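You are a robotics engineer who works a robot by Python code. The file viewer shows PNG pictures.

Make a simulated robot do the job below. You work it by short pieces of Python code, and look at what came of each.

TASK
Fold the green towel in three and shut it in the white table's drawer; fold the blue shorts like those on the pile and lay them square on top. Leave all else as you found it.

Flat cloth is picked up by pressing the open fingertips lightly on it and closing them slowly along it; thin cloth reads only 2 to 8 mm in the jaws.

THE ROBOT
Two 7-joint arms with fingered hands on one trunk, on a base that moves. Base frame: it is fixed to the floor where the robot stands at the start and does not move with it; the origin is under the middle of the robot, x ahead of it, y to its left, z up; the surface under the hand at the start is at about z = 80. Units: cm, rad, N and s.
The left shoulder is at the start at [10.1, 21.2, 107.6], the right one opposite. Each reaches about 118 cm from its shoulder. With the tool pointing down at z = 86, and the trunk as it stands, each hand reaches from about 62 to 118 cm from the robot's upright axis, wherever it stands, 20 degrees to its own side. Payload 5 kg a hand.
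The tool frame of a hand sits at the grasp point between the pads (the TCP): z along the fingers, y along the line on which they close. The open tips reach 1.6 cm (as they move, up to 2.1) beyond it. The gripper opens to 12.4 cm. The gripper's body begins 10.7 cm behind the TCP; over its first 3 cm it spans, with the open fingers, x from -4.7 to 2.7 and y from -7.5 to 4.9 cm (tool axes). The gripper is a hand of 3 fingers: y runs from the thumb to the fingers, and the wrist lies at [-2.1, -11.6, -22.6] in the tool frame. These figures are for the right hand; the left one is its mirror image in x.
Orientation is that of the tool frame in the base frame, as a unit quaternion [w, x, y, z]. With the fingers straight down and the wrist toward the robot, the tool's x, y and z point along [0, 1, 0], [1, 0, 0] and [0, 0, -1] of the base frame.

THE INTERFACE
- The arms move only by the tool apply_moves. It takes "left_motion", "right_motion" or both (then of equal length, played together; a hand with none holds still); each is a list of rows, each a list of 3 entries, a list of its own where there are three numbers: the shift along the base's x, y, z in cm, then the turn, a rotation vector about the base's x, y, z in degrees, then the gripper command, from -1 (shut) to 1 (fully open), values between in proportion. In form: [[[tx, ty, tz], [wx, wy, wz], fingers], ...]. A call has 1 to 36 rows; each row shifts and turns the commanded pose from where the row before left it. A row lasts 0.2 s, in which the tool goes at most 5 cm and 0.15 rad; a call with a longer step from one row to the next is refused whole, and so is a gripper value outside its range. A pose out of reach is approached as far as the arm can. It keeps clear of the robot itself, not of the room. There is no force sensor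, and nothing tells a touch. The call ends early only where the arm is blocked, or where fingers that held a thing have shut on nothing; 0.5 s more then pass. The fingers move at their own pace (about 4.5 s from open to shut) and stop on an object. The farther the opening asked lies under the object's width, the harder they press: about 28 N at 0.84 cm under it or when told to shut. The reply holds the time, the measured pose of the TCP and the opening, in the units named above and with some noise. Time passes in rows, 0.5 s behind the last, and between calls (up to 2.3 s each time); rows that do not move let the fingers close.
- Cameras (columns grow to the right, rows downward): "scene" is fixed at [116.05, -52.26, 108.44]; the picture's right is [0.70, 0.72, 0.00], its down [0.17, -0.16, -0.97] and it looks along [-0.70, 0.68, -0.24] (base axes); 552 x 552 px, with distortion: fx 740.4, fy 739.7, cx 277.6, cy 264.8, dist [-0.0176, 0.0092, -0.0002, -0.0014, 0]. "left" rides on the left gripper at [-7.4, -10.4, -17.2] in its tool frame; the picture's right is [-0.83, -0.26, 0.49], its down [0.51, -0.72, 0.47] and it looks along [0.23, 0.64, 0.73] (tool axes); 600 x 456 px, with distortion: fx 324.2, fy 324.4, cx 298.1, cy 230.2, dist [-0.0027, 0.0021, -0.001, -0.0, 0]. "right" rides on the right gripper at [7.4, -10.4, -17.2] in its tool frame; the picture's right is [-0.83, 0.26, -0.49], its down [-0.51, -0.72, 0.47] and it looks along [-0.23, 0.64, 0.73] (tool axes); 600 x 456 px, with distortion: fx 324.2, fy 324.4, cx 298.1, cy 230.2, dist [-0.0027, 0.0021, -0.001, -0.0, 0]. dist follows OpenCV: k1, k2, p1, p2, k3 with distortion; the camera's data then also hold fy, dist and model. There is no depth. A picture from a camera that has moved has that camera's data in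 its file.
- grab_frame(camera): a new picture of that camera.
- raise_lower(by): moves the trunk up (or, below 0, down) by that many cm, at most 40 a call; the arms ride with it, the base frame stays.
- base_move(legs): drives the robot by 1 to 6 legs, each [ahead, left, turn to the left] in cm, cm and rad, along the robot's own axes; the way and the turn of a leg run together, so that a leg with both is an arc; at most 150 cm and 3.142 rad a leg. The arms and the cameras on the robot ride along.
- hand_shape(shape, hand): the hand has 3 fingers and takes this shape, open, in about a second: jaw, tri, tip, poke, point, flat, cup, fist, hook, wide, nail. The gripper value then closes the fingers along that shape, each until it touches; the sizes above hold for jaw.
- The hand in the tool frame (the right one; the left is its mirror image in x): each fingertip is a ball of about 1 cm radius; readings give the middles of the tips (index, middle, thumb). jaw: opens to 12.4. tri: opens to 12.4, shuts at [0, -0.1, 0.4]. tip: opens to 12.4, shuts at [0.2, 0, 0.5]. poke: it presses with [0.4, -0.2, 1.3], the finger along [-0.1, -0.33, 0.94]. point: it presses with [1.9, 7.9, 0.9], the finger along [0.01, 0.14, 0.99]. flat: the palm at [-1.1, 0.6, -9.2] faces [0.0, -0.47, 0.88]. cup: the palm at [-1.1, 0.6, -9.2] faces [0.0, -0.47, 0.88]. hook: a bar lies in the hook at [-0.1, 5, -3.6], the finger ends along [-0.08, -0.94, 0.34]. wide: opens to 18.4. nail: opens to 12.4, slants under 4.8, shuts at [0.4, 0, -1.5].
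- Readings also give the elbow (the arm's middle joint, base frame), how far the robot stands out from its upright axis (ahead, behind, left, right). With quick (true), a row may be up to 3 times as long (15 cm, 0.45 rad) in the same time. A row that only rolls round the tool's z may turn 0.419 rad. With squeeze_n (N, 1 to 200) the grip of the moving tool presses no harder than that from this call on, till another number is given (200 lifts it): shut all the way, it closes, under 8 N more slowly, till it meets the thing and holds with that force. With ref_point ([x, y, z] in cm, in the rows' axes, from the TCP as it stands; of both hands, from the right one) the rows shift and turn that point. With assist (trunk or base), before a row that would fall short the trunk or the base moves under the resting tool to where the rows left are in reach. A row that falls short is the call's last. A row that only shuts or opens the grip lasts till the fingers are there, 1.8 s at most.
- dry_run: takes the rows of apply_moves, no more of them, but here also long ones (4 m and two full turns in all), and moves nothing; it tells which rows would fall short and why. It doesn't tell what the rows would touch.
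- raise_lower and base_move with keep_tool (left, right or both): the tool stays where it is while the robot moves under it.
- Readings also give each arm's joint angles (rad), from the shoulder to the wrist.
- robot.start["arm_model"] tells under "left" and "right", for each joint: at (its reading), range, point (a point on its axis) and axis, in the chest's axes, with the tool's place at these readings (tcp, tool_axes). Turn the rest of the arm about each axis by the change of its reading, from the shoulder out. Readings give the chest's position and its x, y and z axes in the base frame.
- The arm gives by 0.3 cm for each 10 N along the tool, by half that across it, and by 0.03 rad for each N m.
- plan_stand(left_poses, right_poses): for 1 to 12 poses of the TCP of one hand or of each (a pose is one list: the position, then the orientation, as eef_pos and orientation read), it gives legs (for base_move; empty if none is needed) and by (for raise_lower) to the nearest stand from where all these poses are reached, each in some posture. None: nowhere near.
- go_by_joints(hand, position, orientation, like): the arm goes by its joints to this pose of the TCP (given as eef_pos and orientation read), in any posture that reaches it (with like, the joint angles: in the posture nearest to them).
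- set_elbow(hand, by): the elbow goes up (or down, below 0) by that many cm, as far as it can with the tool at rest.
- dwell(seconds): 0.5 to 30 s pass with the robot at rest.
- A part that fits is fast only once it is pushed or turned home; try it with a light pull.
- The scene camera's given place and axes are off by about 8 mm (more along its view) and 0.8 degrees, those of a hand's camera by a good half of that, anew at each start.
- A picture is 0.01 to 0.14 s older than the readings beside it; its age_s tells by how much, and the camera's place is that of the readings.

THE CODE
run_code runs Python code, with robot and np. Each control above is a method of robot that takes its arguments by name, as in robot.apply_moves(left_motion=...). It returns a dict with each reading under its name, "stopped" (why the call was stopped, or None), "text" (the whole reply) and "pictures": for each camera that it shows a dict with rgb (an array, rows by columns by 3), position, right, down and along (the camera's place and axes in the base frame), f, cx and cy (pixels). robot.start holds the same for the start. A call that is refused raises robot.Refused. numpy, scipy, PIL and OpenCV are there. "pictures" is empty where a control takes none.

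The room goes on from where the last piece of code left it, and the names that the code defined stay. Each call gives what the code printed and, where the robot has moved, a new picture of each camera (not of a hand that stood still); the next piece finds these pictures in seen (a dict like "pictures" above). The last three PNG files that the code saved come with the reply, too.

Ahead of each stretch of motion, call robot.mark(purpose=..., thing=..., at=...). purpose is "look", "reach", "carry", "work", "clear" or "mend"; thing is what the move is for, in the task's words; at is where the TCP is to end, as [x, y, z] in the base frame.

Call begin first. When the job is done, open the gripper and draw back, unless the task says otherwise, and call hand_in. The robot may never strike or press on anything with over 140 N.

Request:
begin()

```text
The code runs in /workdir/runs/start0.
t: 0.0
left_eef_pos: [59.92, 33.03, 99.78]
left_orientation: [0.0, 0.704, 0.71, 0.001]
left_finger_gap: 12.39
left_shape: jaw
left_fingertips: [[-0.94, 7.01, 0.42], [1.57, 7.19, 0.49], [0.01, -7.17, 0.14]]
left_joint angles: [1.525, 1.206, -0.377, 2.327, 1.225, -1.733, 0.846]
left_elbow: [26.4, 65.39, 98.6]
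right_eef_pos: [62.15, -24.72, 94.51]
right_orientation: [0.001, 0.709, 0.705, 0.0]
right_finger_gap: 12.38
right_shape: jaw
right_fingertips: [[0.96, 7.07, 0.35], [-1.64, 7.22, 0.45], [-0.03, -7.19, 0.22]]
right_joint angles: [1.58, 1.014, -0.567, 2.36, -2.105, 1.798, -2.173]
right_elbow: [33.62, -60.78, 94.2]
trunk travel left (down, up): [-26.5, 29.8]
robot x, y, heading: [-0.15, -0.38, -0.002]
stands out: [71.0, 30.0, 75.0, 70.0]
chest position: [8.53, -0.0, 108.84]
chest axes: [[0.8024, 0.0, -0.5968], [0.0, 1.0, 0.0], [0.5968, 0.0, 0.8024]]
at 0 s; pictures: scene, right, left
```

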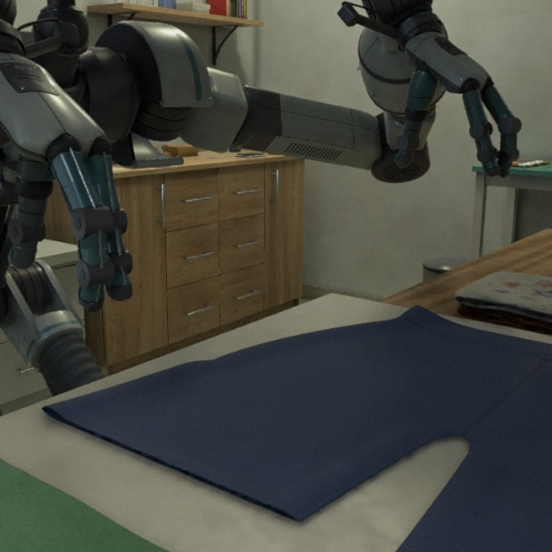

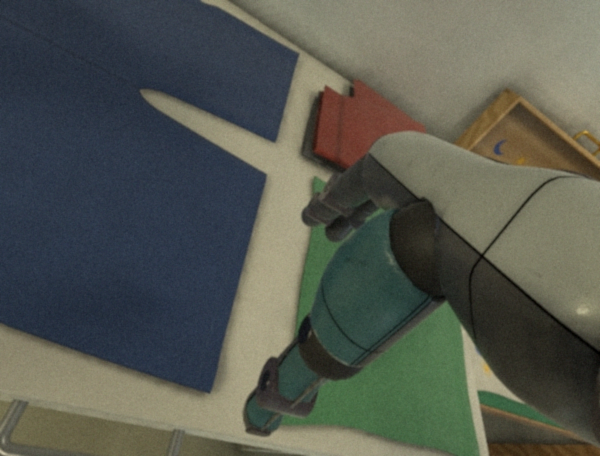

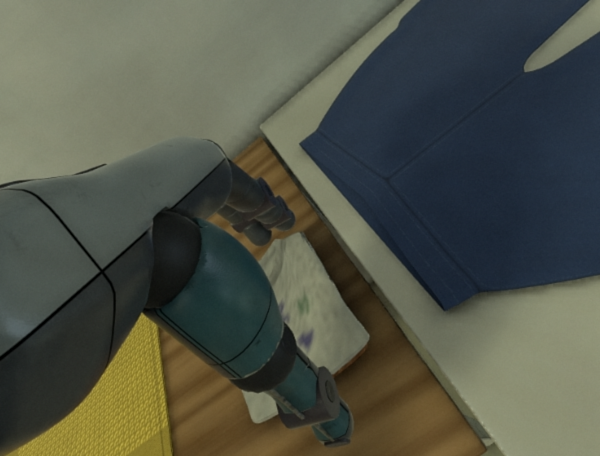

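```python
import numpy as np, cv2, json
from PIL import Image
s=robot.start
print(s.keys())
for k,v in s.items():
    if k not in('pictures','text'): print(k, v)
for c,p in s['pictures'].items():
    print(c,{k:(v if k!='rgb' else v.shape) for k,v in p.items()})
    Image.fromarray(p['rgb']).resize((p['rgb'].shape[1]*2,p['rgb'].shape[0]*2),Image.LANCZOS).save(f'{c}0.png')
```

```text
dict_keys(['stopped', 'text', 't', 'left_eef_pos', 'left_orientation', 'left_finger_gap', 'left_shape', 'left_fingertips', 'left_joint angles', 'left_elbow', 'right_eef_pos', 'right_orientation', 'right_finger_gap', 'right_shape', 'right_fingertips', 'right_joint angles', 'right_elbow', 'trunk travel left (down, up)', 'robot x, y, heading', 'stands out', 'chest position', 'chest axes', 'pictures', 'arm_model'])
stopped None
t 0.0
left_eef_pos [59.92, 33.03, 99.78]
left_orientation [0.0, 0.704, 0.71, 0.001]
left_finger_gap 12.39
left_shape jaw
left_fingertips [[-0.94, 7.01, 0.42], [1.57, 7.19, 0.49], [0.01, -7.17, 0.14]]
left_joint angles [1.525, 1.206, -0.377, 2.327, 1.225, -1.733, 0.846]
left_elbow [26.4, 65.39, 98.6]
right_eef_pos [62.15, -24.72, 94.51]
right_orientation [0.001, 0.709, 0.705, 0.0]
right_finger_gap 12.38
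right_shape jaw
right_fingertips [[0.96, 7.07, 0.35], [-1.64, 7.22, 0.45], [-0.03, -7.19, 0.22]]
right_joint angles [1.58, 1.014, -0.567, 2.36, -2.105, 1.798, -2.173]
right_elbow [33.62, -60.78, 94.2]
trunk travel left (down, up) [-26.5, 29.8]
robot x, y, heading [-0.15, -0.38, -0.002]
stands out [71.0, 30.0, 75.0, 70.0]
chest position [8.53, -0.0, 108.84]
chest axes [[0.8024, 0.0, -0.5968], [0.0, 1.0, 0.0], [0.5968, 0.0, 0.8024]]
arm_model {'left': {'at': [1.52629, 1.20515, -0.37647, 2.32687, 1.22505, -1.73329, 0.84666], 'range': [[-1.15192, 2.96706], [-0.40143, 2.56563], [-2.56563, 2.56563], [0.03491, 2.51327], [-2.86234, 2.86234], [-2.00713, 2.00713], [-3.00197, 3.00197]], 'point': [[2.0, 12.79, 0.0], [2.0, 21.17, 0.0], [7.13, 34.58, -0.23], [20.47, 65.38, 2.52], [22.84, 57.09, 14.28], [23.88, 34.98, 34.57], [29.16, 35.02, 33.02]], 'axis': [[0.0, -1.0, 0.0], [0.0446, 0.0, 0.999], [-0.3571, -0.9339, 0.0159], [0.8513, -0.3324, -0.406], [-0.0347, 0.7363, -0.6757], [-0.2042, -0.6671, -0.7165], [-0.9598, -0.0076, 0.2806]], 'slides': [False, False, False, False, False, False, False], 'tcp': [46.66, 33.01, 23.42], 'tool_axes': [[-0.009, 1.0, -0.0038], [0.8017, 0.0095, 0.5977], [0.5977, 0.0023, -0.8017]]}, 'right': {'at': [1.57865, 1.01386, -0.56671, 2.35969, -2.10539, 1.79856, -2.17259], 'range': [[-1.15192, 2.96706], [-0.40143, 2.56563], [-2.56563, 2.56563], [0.03491, 2.51327], [-2.86234, 2.86234], [-2.00713, 2.00713], [-3.00197, 3.00197]], 'point': [[2.0, -12.8, 0.0], [2.0, -21.17, 0.0], [9.59, -33.36, 0.06], [28.9, -60.76, 3.24], [30.56, -50.85, 13.81], [28.79, -26.76, 31.65], [34.07, -26.78, 30.11]], 'axis': [[0.0, -1.0, 0.0], [0.0079, 0.0, -1.0], [0.5286, -0.8488, 0.0042], [-0.7204, -0.446, 0.5312], [-0.0587, 0.8023, 0.594], [-0.2276, 0.5687, -0.7905], [0.9601, -0.0043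, -0.2795]], 'slides': [False, False, False, False, False, False, False], 'tcp': [51.58, -24.72, 20.52], 'tool_axes': [[0.005, 1.0, 0.0018], [0.801, -0.0051, 0.5986], [0.5986, -0.0015, -0.8011]]}}
scene {'position': array([116.05, -52.26, 108.44]), 'right': array([0.696 , 0.7181, 0.    ]), 'down': array([ 0.1695, -0.1643, -0.9717]), 'along': array([-0.6978,  0.6763, -0.2361]), 'f': 740.4, 'cx': 277.6, 'cy': 264.8, 'fy': 739.7, 'dist': array([-0.0176,  0.0092, -0.0002, -0.0014,  0.    ]), 'model': 'radial', 'age_s': 0.104, 'rgb': (552, 552, 3)}
right {'position': array([ 51.69, -17.33, 111.71]), 'right': array([ 0.2544, -0.8307,  0.4952]), 'down': array([-0.7234, -0.5033, -0.4726]), 'along': array([ 0.6419, -0.2381, -0.729 ]), 'f': 324.2, 'cx': 298.1, 'cy': 230.2, 'fy': 324.4, 'dist': array([-0.0027,  0.0021, -0.001 , -0.    ,  0.    ]), 'model': 'radial', 'age_s': 0.128, 'rgb': (456, 600, 3)}
left {'position': array([ 49.64,  25.55, 116.93]), 'right': array([-0.2542, -0.8316, -0.4937]), 'down': array([-0.7243,  0.502 , -0.4727]), 'along': array([ 0.641 ,  0.2374, -0.7299]), 'f': 324.2, 'cx': 298.1, 'cy': 230.2, 'fy': 324.4, 'dist': array([-0.0027,  0.0021, -0.001 , -0.    ,  0.    ]), 'model': 'radial', 'age_s': 0.119, 'rgb': (456, 600, 3)}
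at 0 s; pictures: scene0.png, right0.png, left0.png
```

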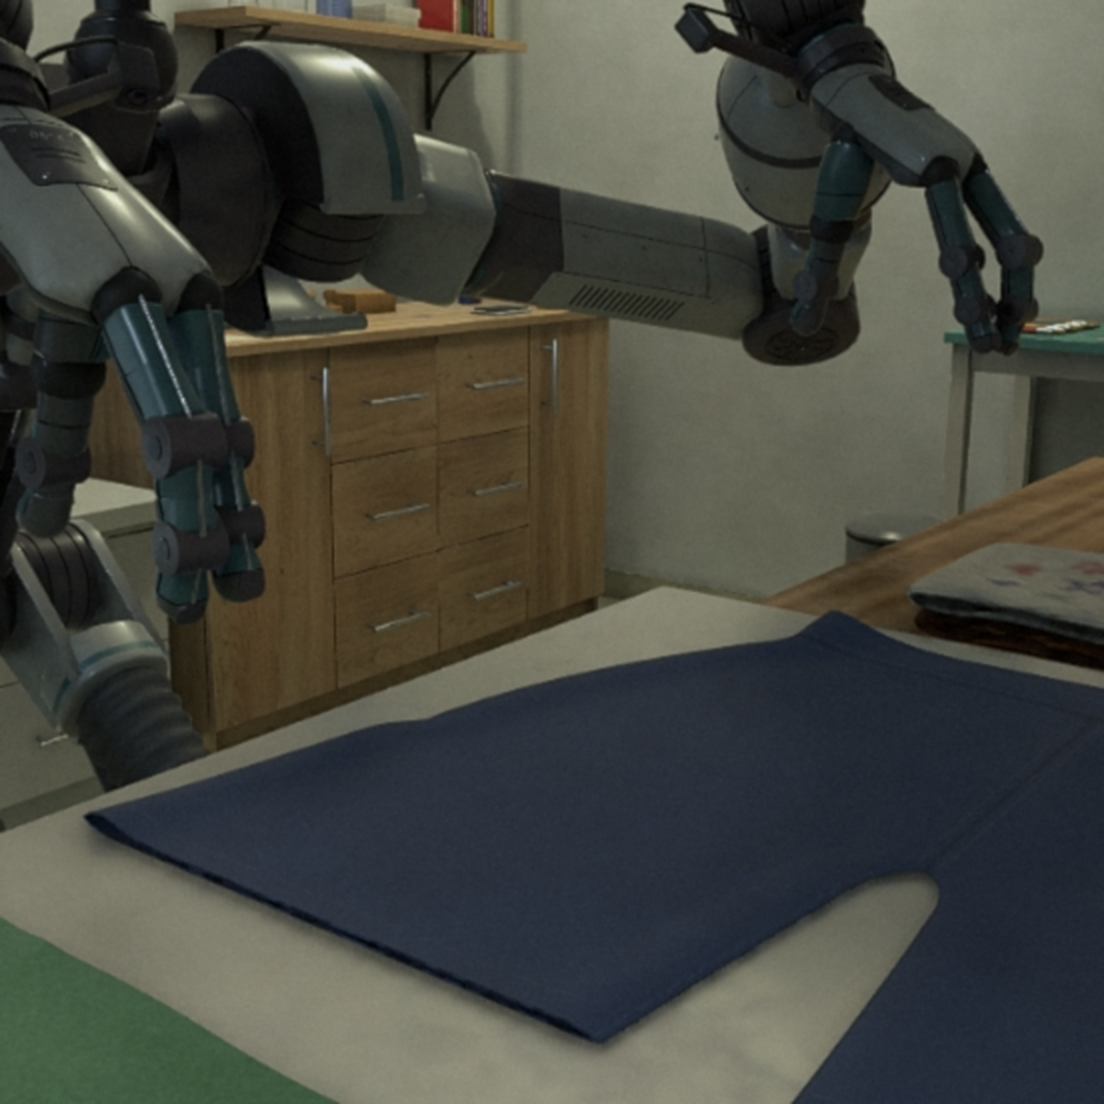

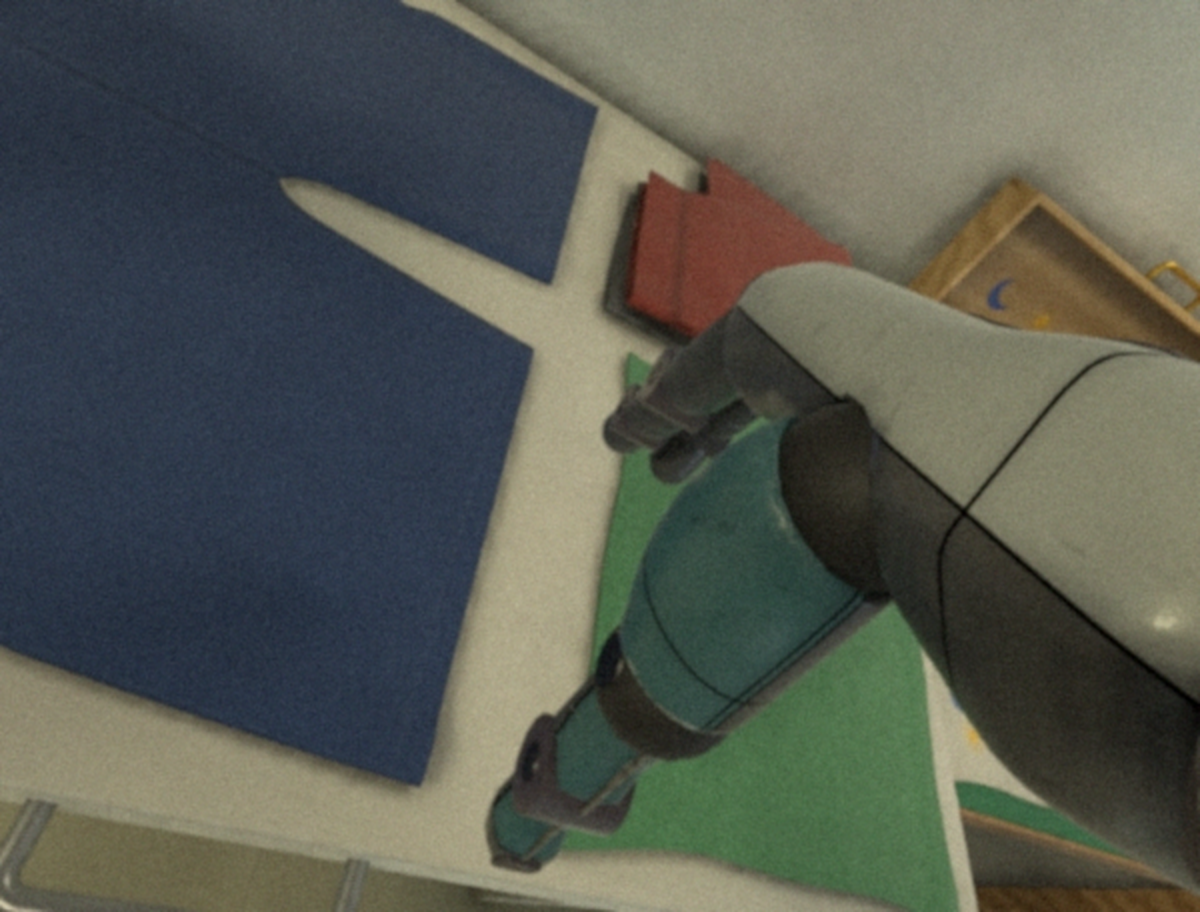

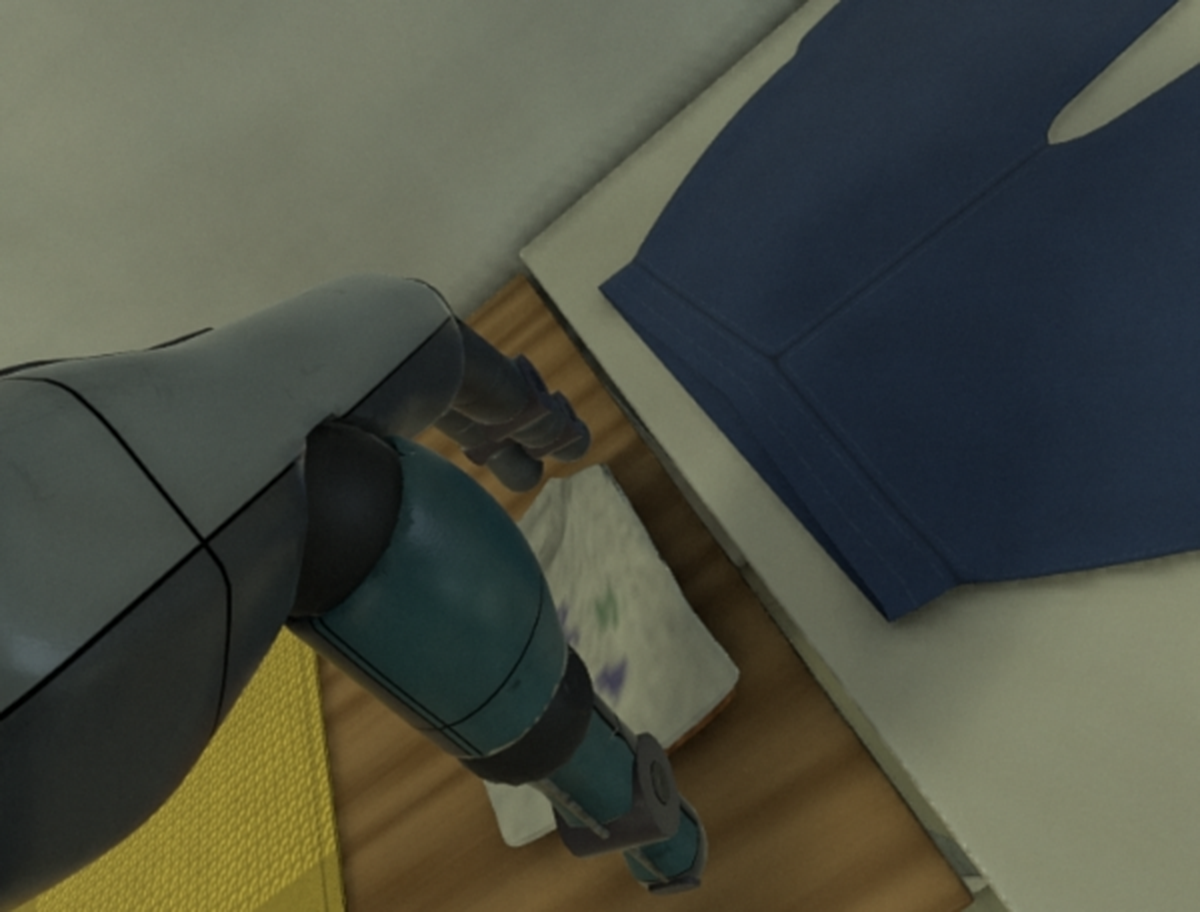

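```python
from scipy.spatial.transform import Rotation as Rot
def proj(p,P):
    P=np.asarray(P,float); d=P-p['position']
    x=d@p['right']; y=d@p['down']; z=d@p['along']
    z=np.where(z>0.5,z,np.nan)
    x=x/z;y=y/z
    k1,k2,p1,p2,k3=p['dist']; r2=x*x+y*y
    rad=1+k1*r2+k2*r2*r2+k3*r2**3
    xd=x*rad+2*p1*x*y+p2*(r2+2*x*x); yd=y*rad+p1*(r2+2*y*y)+2*p2*x*y
    return np.stack([p['f']*xd+p['cx'],p['fy']*yd+p['cy']],-1)
def ray(p,u,v):
    K=np.array([[p['f'],0,p['cx']],[0,p['fy'],p['cy']],[0,0,1]])
    x,y=cv2.undistortPoints(np.array([[[u,v]]],float),K,np.array(p['dist'],float))[0,0]
    d=x*np.array(p['right'])+y*np.array(p['down'])+np.array(p['along'])
    return d/np.linalg.norm(d)
def onz(p,u,v,z):
    d=ray(p,u,v); o=np.array(p['position']); return o+d*(z-o[2])/d[2]
def tri(*obs):
    A=np.zeros((3,3));b=np.zeros(3)
    for p,u,v in obs:
        d=ray(p,u,v);M=np.eye(3)-np.outer(d,d);A+=M;b+=M@p['position']
    X=np.linalg.solve(A,b)
    return X,[round(float(np.linalg.norm(np.cross(X-p['position'],ray(p,u,v)))),2) for p,u,v in obs]
def ortho(p,z,xr,yr,s=8,grid=10,gain=1.0):
    # up = +x, left = +y
    xs=np.arange(xr[1],xr[0],-1/s); ys=np.arange(yr[1],yr[0],-1/s)
    X,Y=np.meshgrid(xs,ys,indexing='ij')
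    uv=proj(p,np.stack([X,Y,np.full_like(X,z)],-1))
    uv=np.nan_to_num(uv,nan=-100).astype(np.float32)
    im=cv2.remap(p['rgb'],uv[...,0],uv[...,1],cv2.INTER_CUBIC)
    im=np.clip(im*gain,0,255).astype(np.uint8)
    if grid:
        ov=im.copy()
        for x in np.arange(np.ceil(xr[0]/grid)*grid,xr[1],grid):
            r=int(round((xr[1]-x)*s)); cv2.line(ov,(0,r),(im.shape[1],r),(255,255,0),1)
        for y in np.arange(np.ceil(yr[0]/grid)*grid,yr[1],grid):
            c=int(round((yr[1]-y)*s)); cv2.line(ov,(c,0),(c,im.shape[0]),(255,255,0),1)
        im=cv2.addWeighted(im,0.75,ov,0.25,0)
        for x in np.arange(np.ceil(xr[0]/grid)*grid,xr[1],grid):
            r=int(round((xr[1]-x)*s)); cv2.putText(im,f'{x:g}',(2,r-2),0,0.45,(255,255,0),1)
        for y in np.arange(np.ceil(yr[0]/grid)*grid,yr[1],grid):
            c=int(round((yr[1]-y)*s)); cv2.putText(im,f'{y:g}',(c+2,12),0,0.45,(255,255,0),1)
    return im
def save(im,n): Image.fromarray(im).save(n)
def crop(p,u0,v0,u1,v1,k=4,gain=1.0):
    im=p['rgb'][v0:v1,u0:u1]
    im=cv2.resize(im,None,fx=k,fy=k,interpolation=cv2.INTER_CUBIC)
    return np.clip(im*gain,0,255).astype(np.uint8)
P0=s['pictures']
for c in P0: save(ortho(P0[c],80,(25,125),(-80,70),gain=1.4),f'o_{c}.png')
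print('crotch',tri((P0['scene'],464,437),(P0['right'],140,90),(P0['left'],524,71)))
print('waist near',tri((P0['scene'],417,305),(P0['left'],446,310)))
print('hem near out',tri((P0['scene'],42,408),(P0['right'],211,393)))
print('hem near in',tri((P0['scene'],301,521),(P0['right'],267,174)))
print('table corner',tri((P0['scene'],331,293),(P0['left'],492,440)))
```

```text
crotch (array([86.20442793, -1.04037539, 79.49766116]), [0.28, 0.34, 0.38])
waist near (array([61.79936742, 25.1683816 , 80.37738138]), [0.42, 0.42])
hem near out (array([ 57.65046608, -24.90466789,  80.48680455]), [0.03, 0.03])
hem near in (array([ 85.54405763, -20.54775296,  80.07935543]), [0.04, 0.04])
table corner (array([48.82661731, 26.1548321 , 79.30575129]), [1.81, 1.81])
at 0 s; pictures: o_scene.png, o_right.png, o_left.png
```

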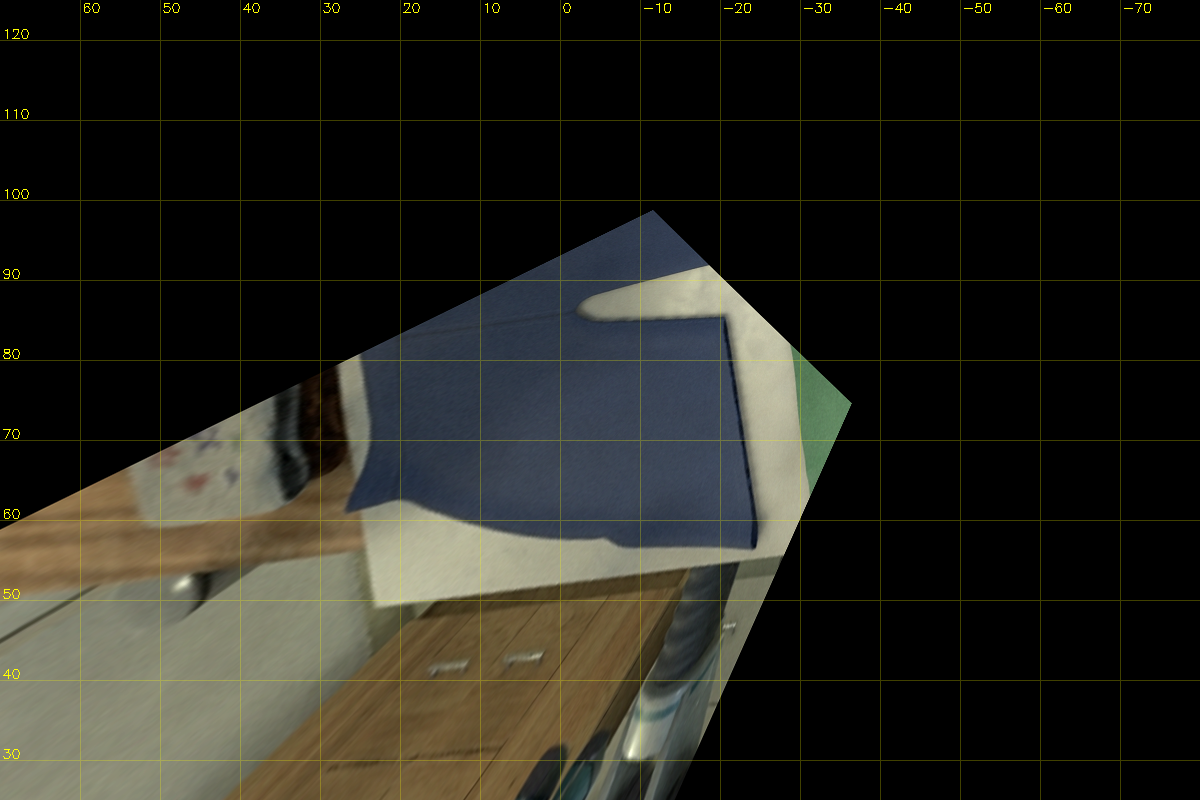

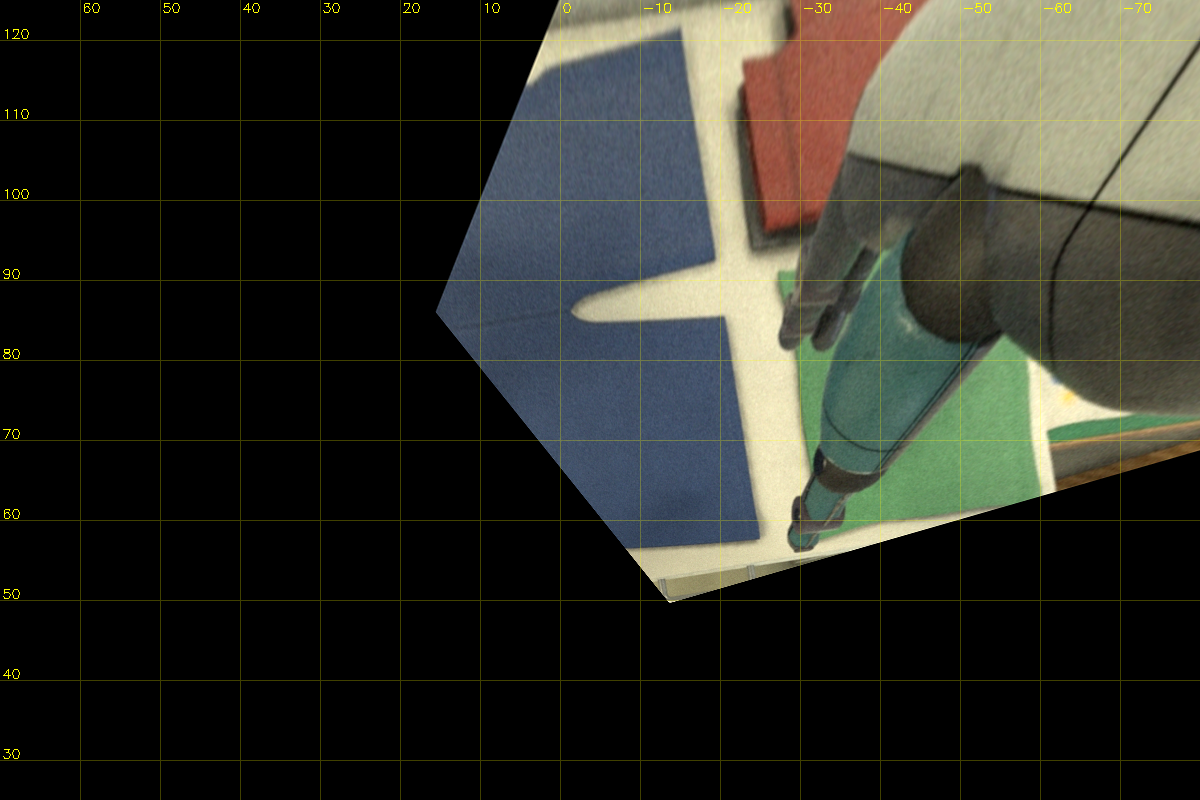

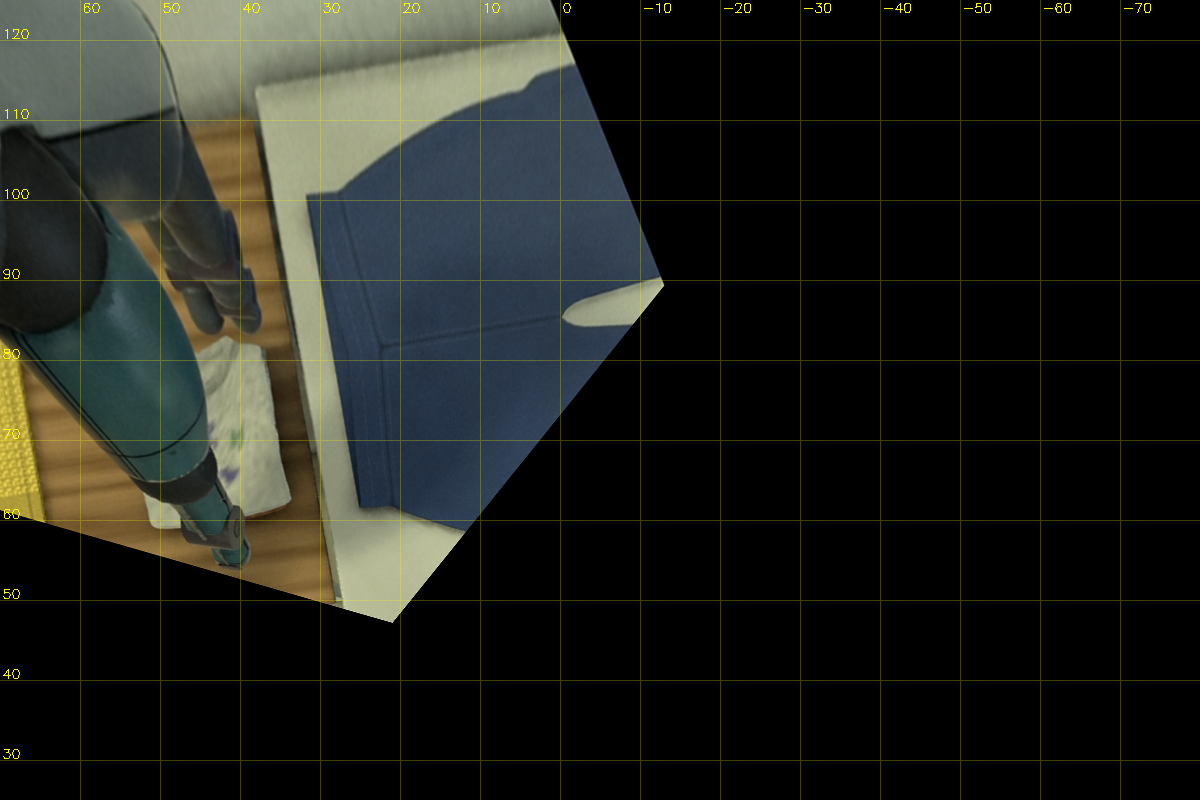

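```python
def show(r,keys=('t','stopped','left_eef_pos','left_orientation','left_finger_gap','left_fingertips','right_eef_pos','right_orientation','right_finger_gap','right_fingertips','robot x, y, heading')):
    for k in keys:
        if k in r: print(k,r[k])
robot.mark(purpose='reach',thing='green towel',at=[59,-72,94.5])
r=robot.base_move(legs=[[-11,-56,0.17]])
print(r['text'])
```

```text
t: 5.7
left_eef_pos: [47.32, -14.04, 99.8]
left_orientation: [0.0, 0.64, 0.768, 0.001]
left_finger_gap: 12.39
left_shape: jaw
left_fingertips: [[-0.94, 7.01, 0.42], [1.57, 7.19, 0.49], [0.01, -7.17, 0.14]]
left_joint angles: [1.525, 1.206, -0.377, 2.327, 1.225, -1.733, 0.846]
left_elbow: [8.8, 12.1, 98.7]
right_eef_pos: [59.45, -70.51, 94.52]
right_orientation: [0.001, 0.645, 0.764, 0.0]
right_finger_gap: 12.38
right_shape: jaw
right_fingertips: [[0.96, 7.07, 0.35], [-1.64, 7.22, 0.45], [-0.03, -7.19, 0.22]]
right_joint angles: [1.58, 1.014, -0.567, 2.36, -2.105, 1.799, -2.173]
right_elbow: [37.6, -110.88, 94.2]
trunk travel left (down, up): [-26.5, 29.8]
robot x, y, heading: [-5.77, -56.74, 0.173]
stands out: [71.0, 30.0, 75.0, 70.0]
chest position: [2.35, -55.38, 108.86]
chest axes: [[0.7906, 0.1378, -0.5967], [-0.1718, 0.9851, -0.0001], [0.5878, 0.1025, 0.8025]]
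at 6 s; pictures: scene, right, left
```

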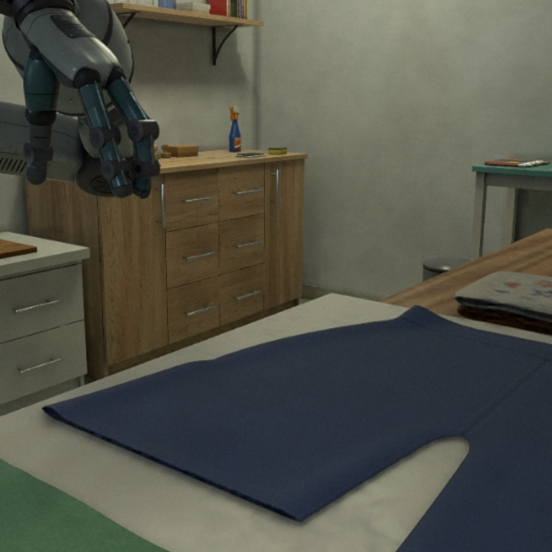

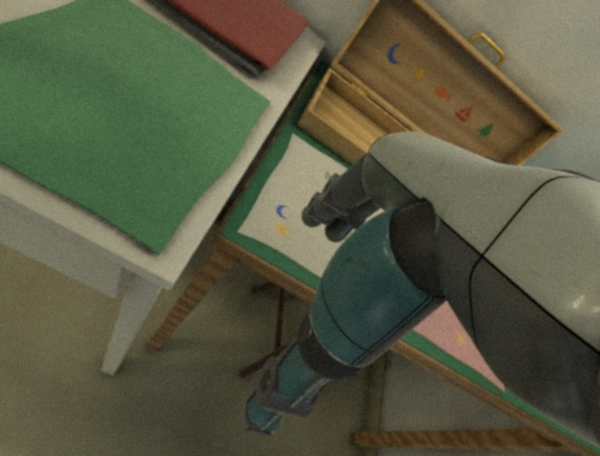

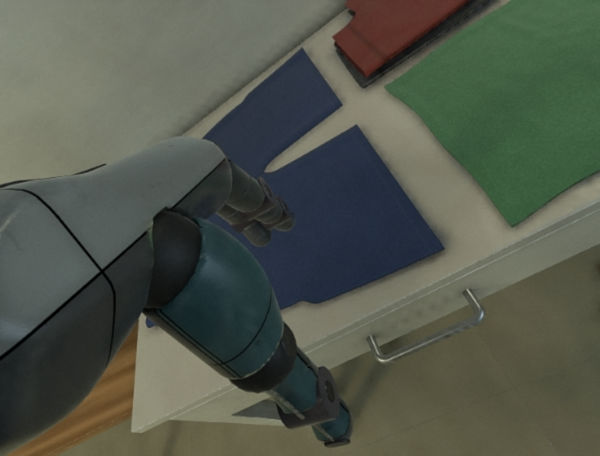

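```python
P1=dict(seen)
TH=np.radians(9.8)
EU=np.array([np.cos(TH),np.sin(TH),0]);EV=np.array([-np.sin(TH),np.cos(TH),0]);EZ=np.array([0,0,1.])
RT=np.stack([EU,EV,EZ],1)
def T(P): return np.round(np.asarray(P)@RT,2)      # base -> table axes
def B(P): return np.asarray(P,float)@RT.T
def tcam(p):
    q=dict(p)
    for k in('position','right','down','along'): q[k]=np.asarray(p[k])@RT
    return q
for c in('left','right'):
    save(ortho(tcam(P1[c]),79.5,(40,130),(-85,30),s=10,gain=1.5),f'o_{c}.png')
a=crop(P1['left'],300,0,600,200,4,1.6); b=crop(P1['right'],80,0,380,130,4,1.5)
save(np.vstack([a,b]),'c.png')
```

```text
at 6 s; pictures: o_left.png, o_right.png, c.png
```

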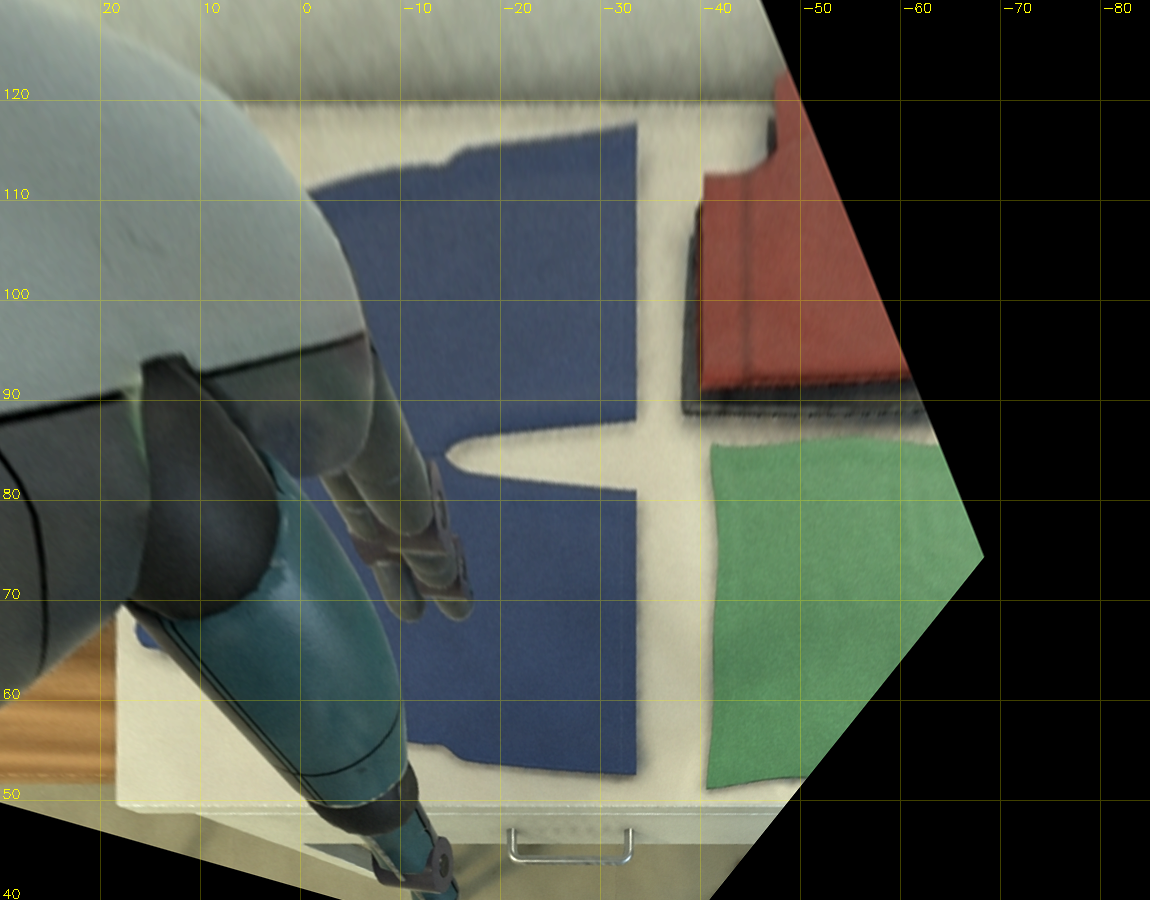

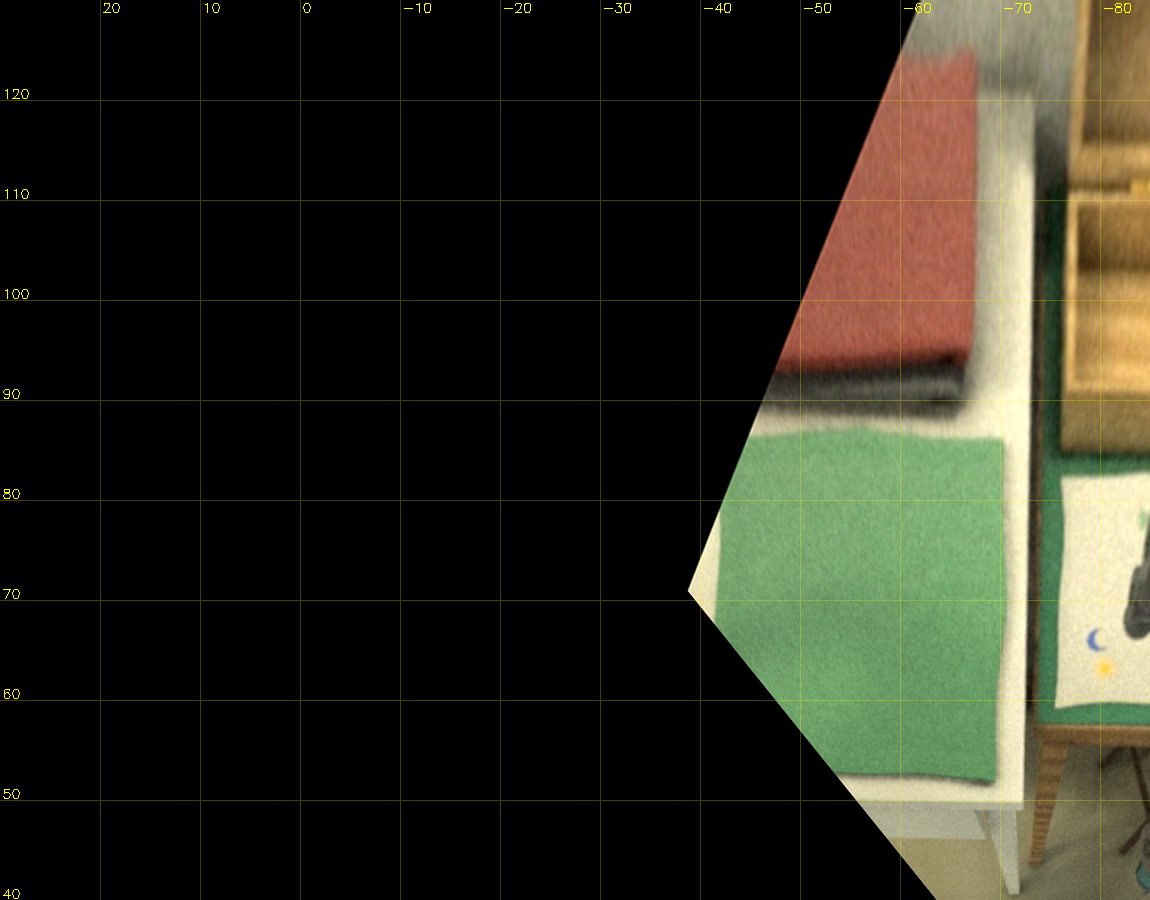

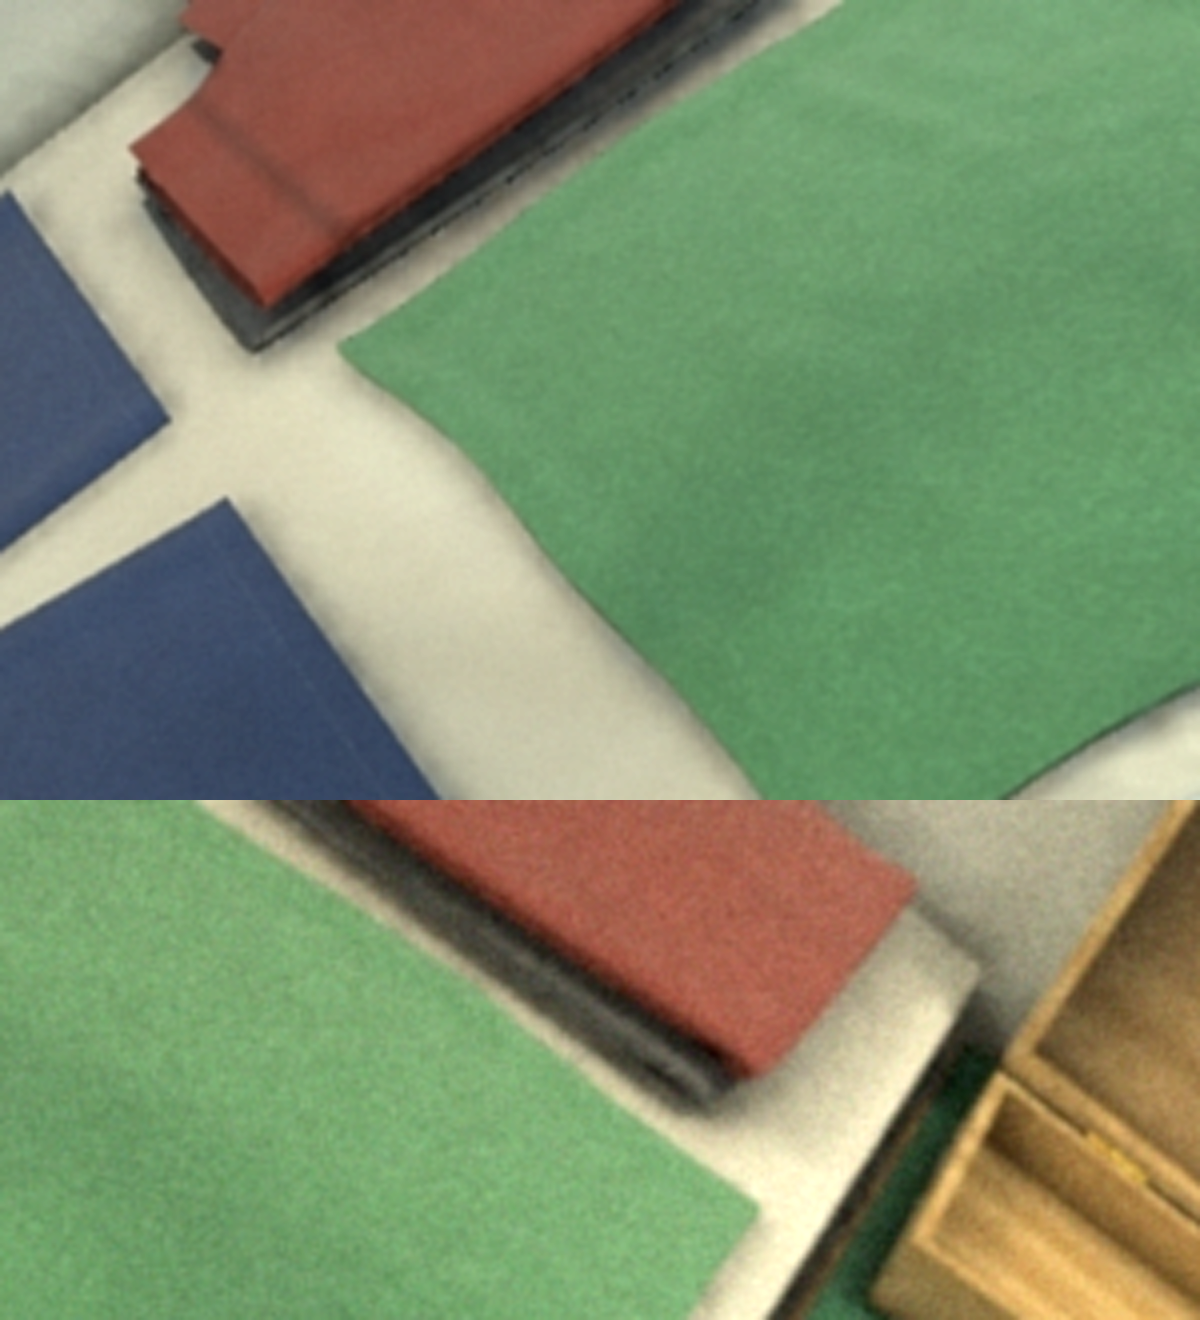

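```python
def tt(n,*o):
    X,e=tri(*o); print(n,T(X),e)
L1,R1,R0,L0,S0=P1['left'],P1['right'],P0['right'],P0['left'],P0['scene']
tt('towel far-left',(L1,384.3,86.5),(R0,314,176))
tt('hem near in',(L1,357,124),(R0,267,174),(S0,301,521))
tt('hem near out',(L1,444,248),(R0,211,393),(S0,42,408))
tt('hem far in',(L1,342.5,105),(R0,276,142))
tt('hem far out',(L1,302,47.5),(R0,299,54))
tt('crotch',(L1,264,172),(R0,140,90),(L0,524,71),(S0,464,437))
tt('red near-left',(L1,366.5,76),(R0,314.5,152))
tt('red far-left',(L1,332.5,37.5),(R0,325.5,86))
tt('red hem far',(L1,346,5),(R0,355,79))
tt('handle bend left',(L1,381,359),(R0,4,446))
print('towel corners',[T(onz(p,u,v,79.7)) for p,u,v in[(L1,384.3,86.5),(L1,512,227),(R1,270,102),(R1,160,252)]])
save(np.vstack([crop(L1,340,200,600,400,4,1.6),crop(R0,0,356,260,456,4,1.6)]),'c.png')
def Q(yaw=0,pitch=0,roll=0):
    # fingers down, wrist to the robot, in table axes; yaw about z, pitch>0: fingers point forward
    R0_=np.array([[0,1,0],[1,0,0],[0,0,-1.]]).T
    return Rot.from_matrix(RT)*Rot.from_euler('z',yaw,degrees=True)*Rot.from_euler('y',-pitch,degrees=True)*Rot.from_euler('x',roll,degrees=True)*Rot.from_matrix(R0_)
def wxyz(R): q=R.as_quat(); return [float(q[3]),float(q[0]),float(q[1]),float(q[2])]
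def RQ(q): return Rot.from_quat([q[1],q[2],q[3],q[0]])
def pose(p,R): return [float(x) for x in B(p)]+wxyz(R)
print(robot.plan_stand(left_poses=[pose([u,-44,81],Q()) for u in(53,70,85)],right_poses=[pose([u,-67,81],Q()) for u in(53,70,85)]))
print(T([-5.77,-56.74,0]))
```

```text
towel far-left [ 80.29 -40.1   83.6 ] [0.38, 0.38]
hem near in [ 80.59 -34.29  79.89] [0.65, 0.59, 0.15]
hem near out [ 52.36 -33.99  80.34] [0.55, 0.46, 0.16]
hem far in [ 81.27 -33.3   84.72] [0.58, 0.58]
hem far out [ 95.56 -32.54  89.55] [0.27, 0.27]
crotch [ 84.55 -15.26  79.53] [0.82, 0.8, 0.12, 0.28]
red near-left [ 81.47 -38.41  86.28] [0.37, 0.37]
red far-left [ 93.16 -37.73  88.82] [0.3, 0.3]
red hem far [102.06 -43.61  88.1 ] [0.37, 0.37]
handle bend left [ 46.73 -20.13  71.16] [0.6, 0.6]
towel corners [array([ 85.07, -41.05,  79.7 ]), array([ 51.  , -40.56,  79.7 ]), array([ 85.66, -70.38,  79.7 ]), array([ 52.06, -69.5 ,  79.7 ])]
{'stopped': None, 'text': 'legs: [[7.5, 0.0, 0.0]]\nby: 0.0', 'legs': [[7.5, 0.0, 0.0]], 'by': 0.0, 'pictures': {}}
[-15.34 -54.93   0.  ]
at 6 s; pictures: scene, c.png
```

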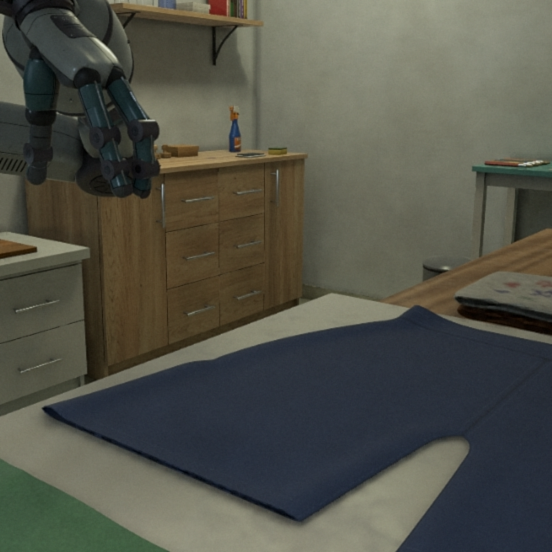

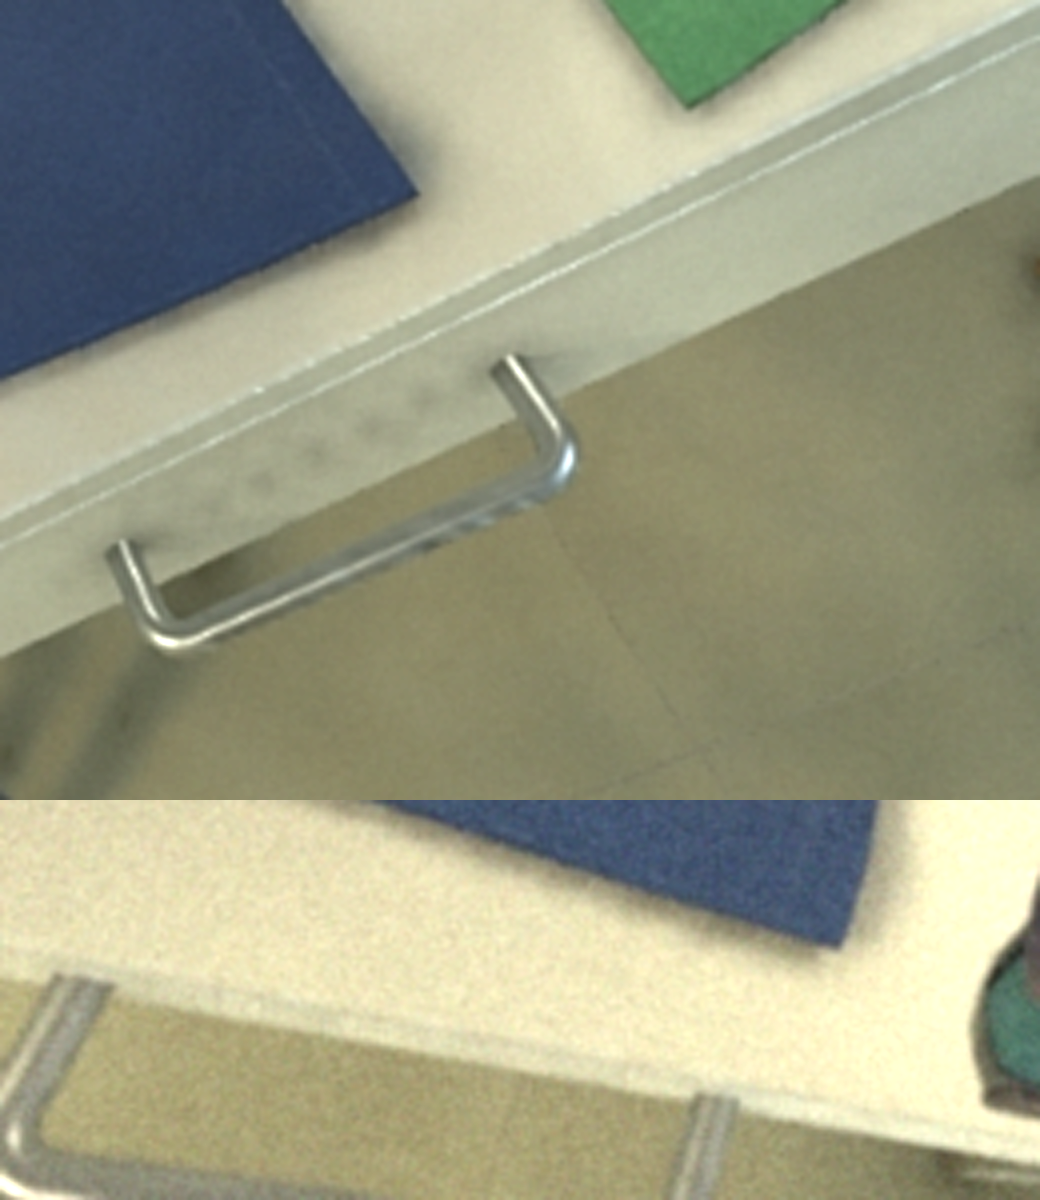

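```python
from scipy.spatial.transform import Slerp
from scipy.interpolate import PchipInterpolator
CMD={}
LAST={'r':r}
def sync(r,hands=('left','right'),grip=None):
    for h in hands:
        g=CMD[h]['g'] if h in CMD else 12.4
        CMD[h]={'p':np.array(r[h+'_eef_pos'])@RT,'R':RQ(r[h+'_orientation']),'g':g}
sync(r)
def gcmd(g): return float(np.clip(g/6.2-1,-1,1))
def plan(way,v=4.0,w=0.13,n=None,ease=True,start=None):
    """way: {hand:[(pos|None,R|None,gap|None),...]} equal lengths, table axes. smooth path, common timing"""
    st=start or CMD
    H=list(way); K=len(way[H[0]]); Ps={};Rs={};Gs={}
    for h in H:
        P=[st[h]['p']];R=[st[h]['R']];G=[st[h]['g']]
        for p,q,g in way[h]:
            P.append(P[-1] if p is None else np.array(p,float));R.append(R[-1] if q is None else q);G.append(G[-1] if g is None else g)
        Ps[h]=np.array(P);Rs[h]=R;Gs[h]=G
    d=[max(max(np.linalg.norm(Ps[h][i+1]-Ps[h][i])/v,(Rs[h][i+1]*Rs[h][i].inv()).magnitude()/w,1e-3) for h in H) for i in range(K)]
    S=np.r_[0,np.cumsum(d)]
    N=n or max(1,int(np.ceil(S[-1]*(1.25 if ease else 1))))
    while True:
        t=np.linspace(0,1,N+1)
        if ease and N>3:
            vv=np.minimum(1,np.minimum(np.arange(N)+1,N-np.arange(N))/3.0); t=np.r_[0,np.cumsum(vv)]/vv.sum()
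        t=np.clip(t*S[-1],0,S[-1]); out={};end={};ok=True
        for h in H:
            p=PchipInterpolator(S,Ps[h])(t) if K>1 else Ps[h][0]+np.outer(t/S[-1],Ps[h][1]-Ps[h][0])
            R=Slerp(S,Rot.concatenate(Rs[h]))(t)
            rows=[]
            for i in range(N):
                dp=B(p[i+1]-p[i]);dr=(R[i+1]*R[i].inv()).as_rotvec()
                if np.linalg.norm(dp)>4.9 or np.linalg.norm(dr)>0.147: ok=False
                k=min(K,max(1,int(np.searchsorted(S,(t[i]+t[i+1])/2))))
                rows.append([[float(x) for x in dp],[float(x) for x in np.degrees(dr)],gcmd(Gs[h][k])])
            out[h+'_motion']=rows; end[h]={'p':Ps[h][-1],'R':Rs[h][-1],'g':Gs[h][-1]}
        if ok: return out,end
        N+=1
def state(r):
    print('t',r['t'],'stopped',r['stopped'],'base',T([*r['robot x, y, heading'][:2],0])[:2],r['robot x, y, heading'][2],'chest',T(r['chest position']))
    for h in('left','right'):
        p=np.array(r[h+'_eef_pos'])@RT
        e=np.degrees((RQ(r[h+'_orientation'])*CMD[h]['R'].inv()).as_rotvec())@RT
        print(' ',h,np.round(p,2),'err',np.round(p-CMD[h]['p'],2),'rot err',np.round(e,1),'gap',r[h+'_finger_gap'],'tips',tips(r,h).round(2).tolist(),'elbow',T(r[h+'_elbow']))
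def tips(r,h): return (np.array(r[h+'_eef_pos'])+RQ(r[h+'_orientation']).apply(np.array(r[h+'_fingertips'])))@RT
def run(m,end,quiet=False,**kw):
    N=len(next(iter(m.values())))
    for i in range(0,N,36):
        r=robot.apply_moves(**{k:v[i:i+36] for k,v in m.items()},**kw)
        LAST['r']=r
        if r['stopped']:
            print('STOPPED',r['text']); 
            for h in end: CMD[h]['g']=end[h]['g']
            sync(r,list(end)); return r
    CMD.update(end)
    if not quiet: state(r)
    return r
def go(way,v=4.0,w=0.13,n=None,ease=True,quiet=False,**kw):
    m,end=plan(way,v,w,n,ease); return run(m,end,quiet,**kw)
def dry(way):
    m={}
    for h in way:
        p,R=CMD[h]['p'],CMD[h]['R'];rows=[]
        for p2,R2,g in way[h]:
            p2=p if p2 is None else np.array(p2,float);R2=R if R2 is None else R2
            rows.append([[float(x) for x in B(p2-p)],[float(x) for x in np.degrees((R2*R.inv()).as_rotvec())],gcmd(CMD[h]['g'])]);p,R=p2,R2
        m[h+'_motion']=rows
    print(robot.dry_run(**m)['text'])
dry({'left':[([u,-43.8,z],Q(),None) for u,z in[(54,85),(54,81),(63,90),(74,82),(78,84),(81,81),(83,81),(86,81)]],
     'right':[([u,-66.5,z],Q(),None) for u,z in[(54,85),(54,81),(63,90),(74,82),(78,84),(81,81),(83,81),(86,81)]]})
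```

```text
every row is in reach
left fingertips at the last pose, as now bent (base frame): [[99.4, -28.2, 80.6], [99.1, -25.7, 80.5], [85.2, -29.7, 80.8]]
right fingertips at the last pose, as now bent (base frame): [[102.9, -48.8, 80.6], [103.4, -51.3, 80.5], [89.0, -52.1, 80.8]]
at 6 s; pictures: scene
```

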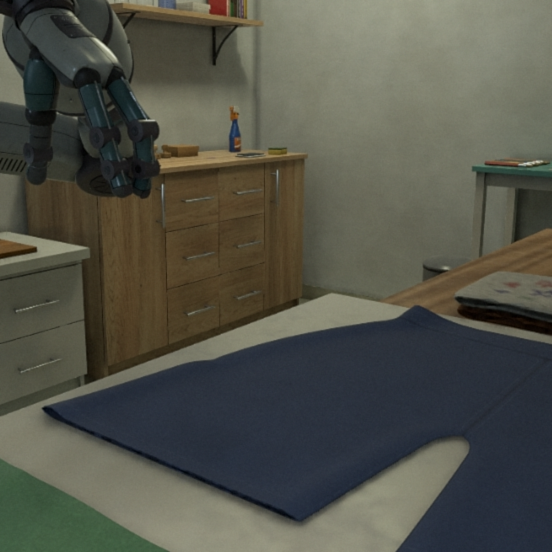

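```python
robot.mark(purpose='reach',thing='green towel, near corners',at=[float(x) for x in B([54.7,-66.5,81])])
r=go({'left':[([54.0,-43.8,85.5],Q(),3.8)],'right':[([54.7,-66.5,85.5],Q(),3.8)]},n=16)
print(r['left_fingertips'],r['right_fingertips'])
```

```text
t 9.3 stopped None base [-15.35 -54.95] 0.173 chest [ -7.07 -54.98 108.75]
  left [ 54.01 -43.73  85.51] err [0.01 0.07 0.01] rot err [0.  0.2 0.2] gap 3.74 tips [[56.77, -44.53, 84.95], [56.87, -42.21, 84.98], [51.1, -43.74, 85.13]] elbow [27.46 -5.55 87.09]
  right [ 54.7  -66.51  85.55] err [-0.   -0.01  0.05] rot err [-0.2 -0.1 -0.1] gap 3.52 tips [[57.45, -65.68, 85.08], [57.57, -68.19, 84.99], [51.68, -66.51, 85.16]] elbow [  27.71 -105.67   89.39]
[[-0.81, 2.75, 0.55], [1.51, 2.86, 0.52], [0.0, -2.91, 0.39]] [[0.84, 2.75, 0.47], [-1.67, 2.88, 0.57], [-0.01, -3.02, 0.38]]
at 9 s; pictures: scene, right, left
```

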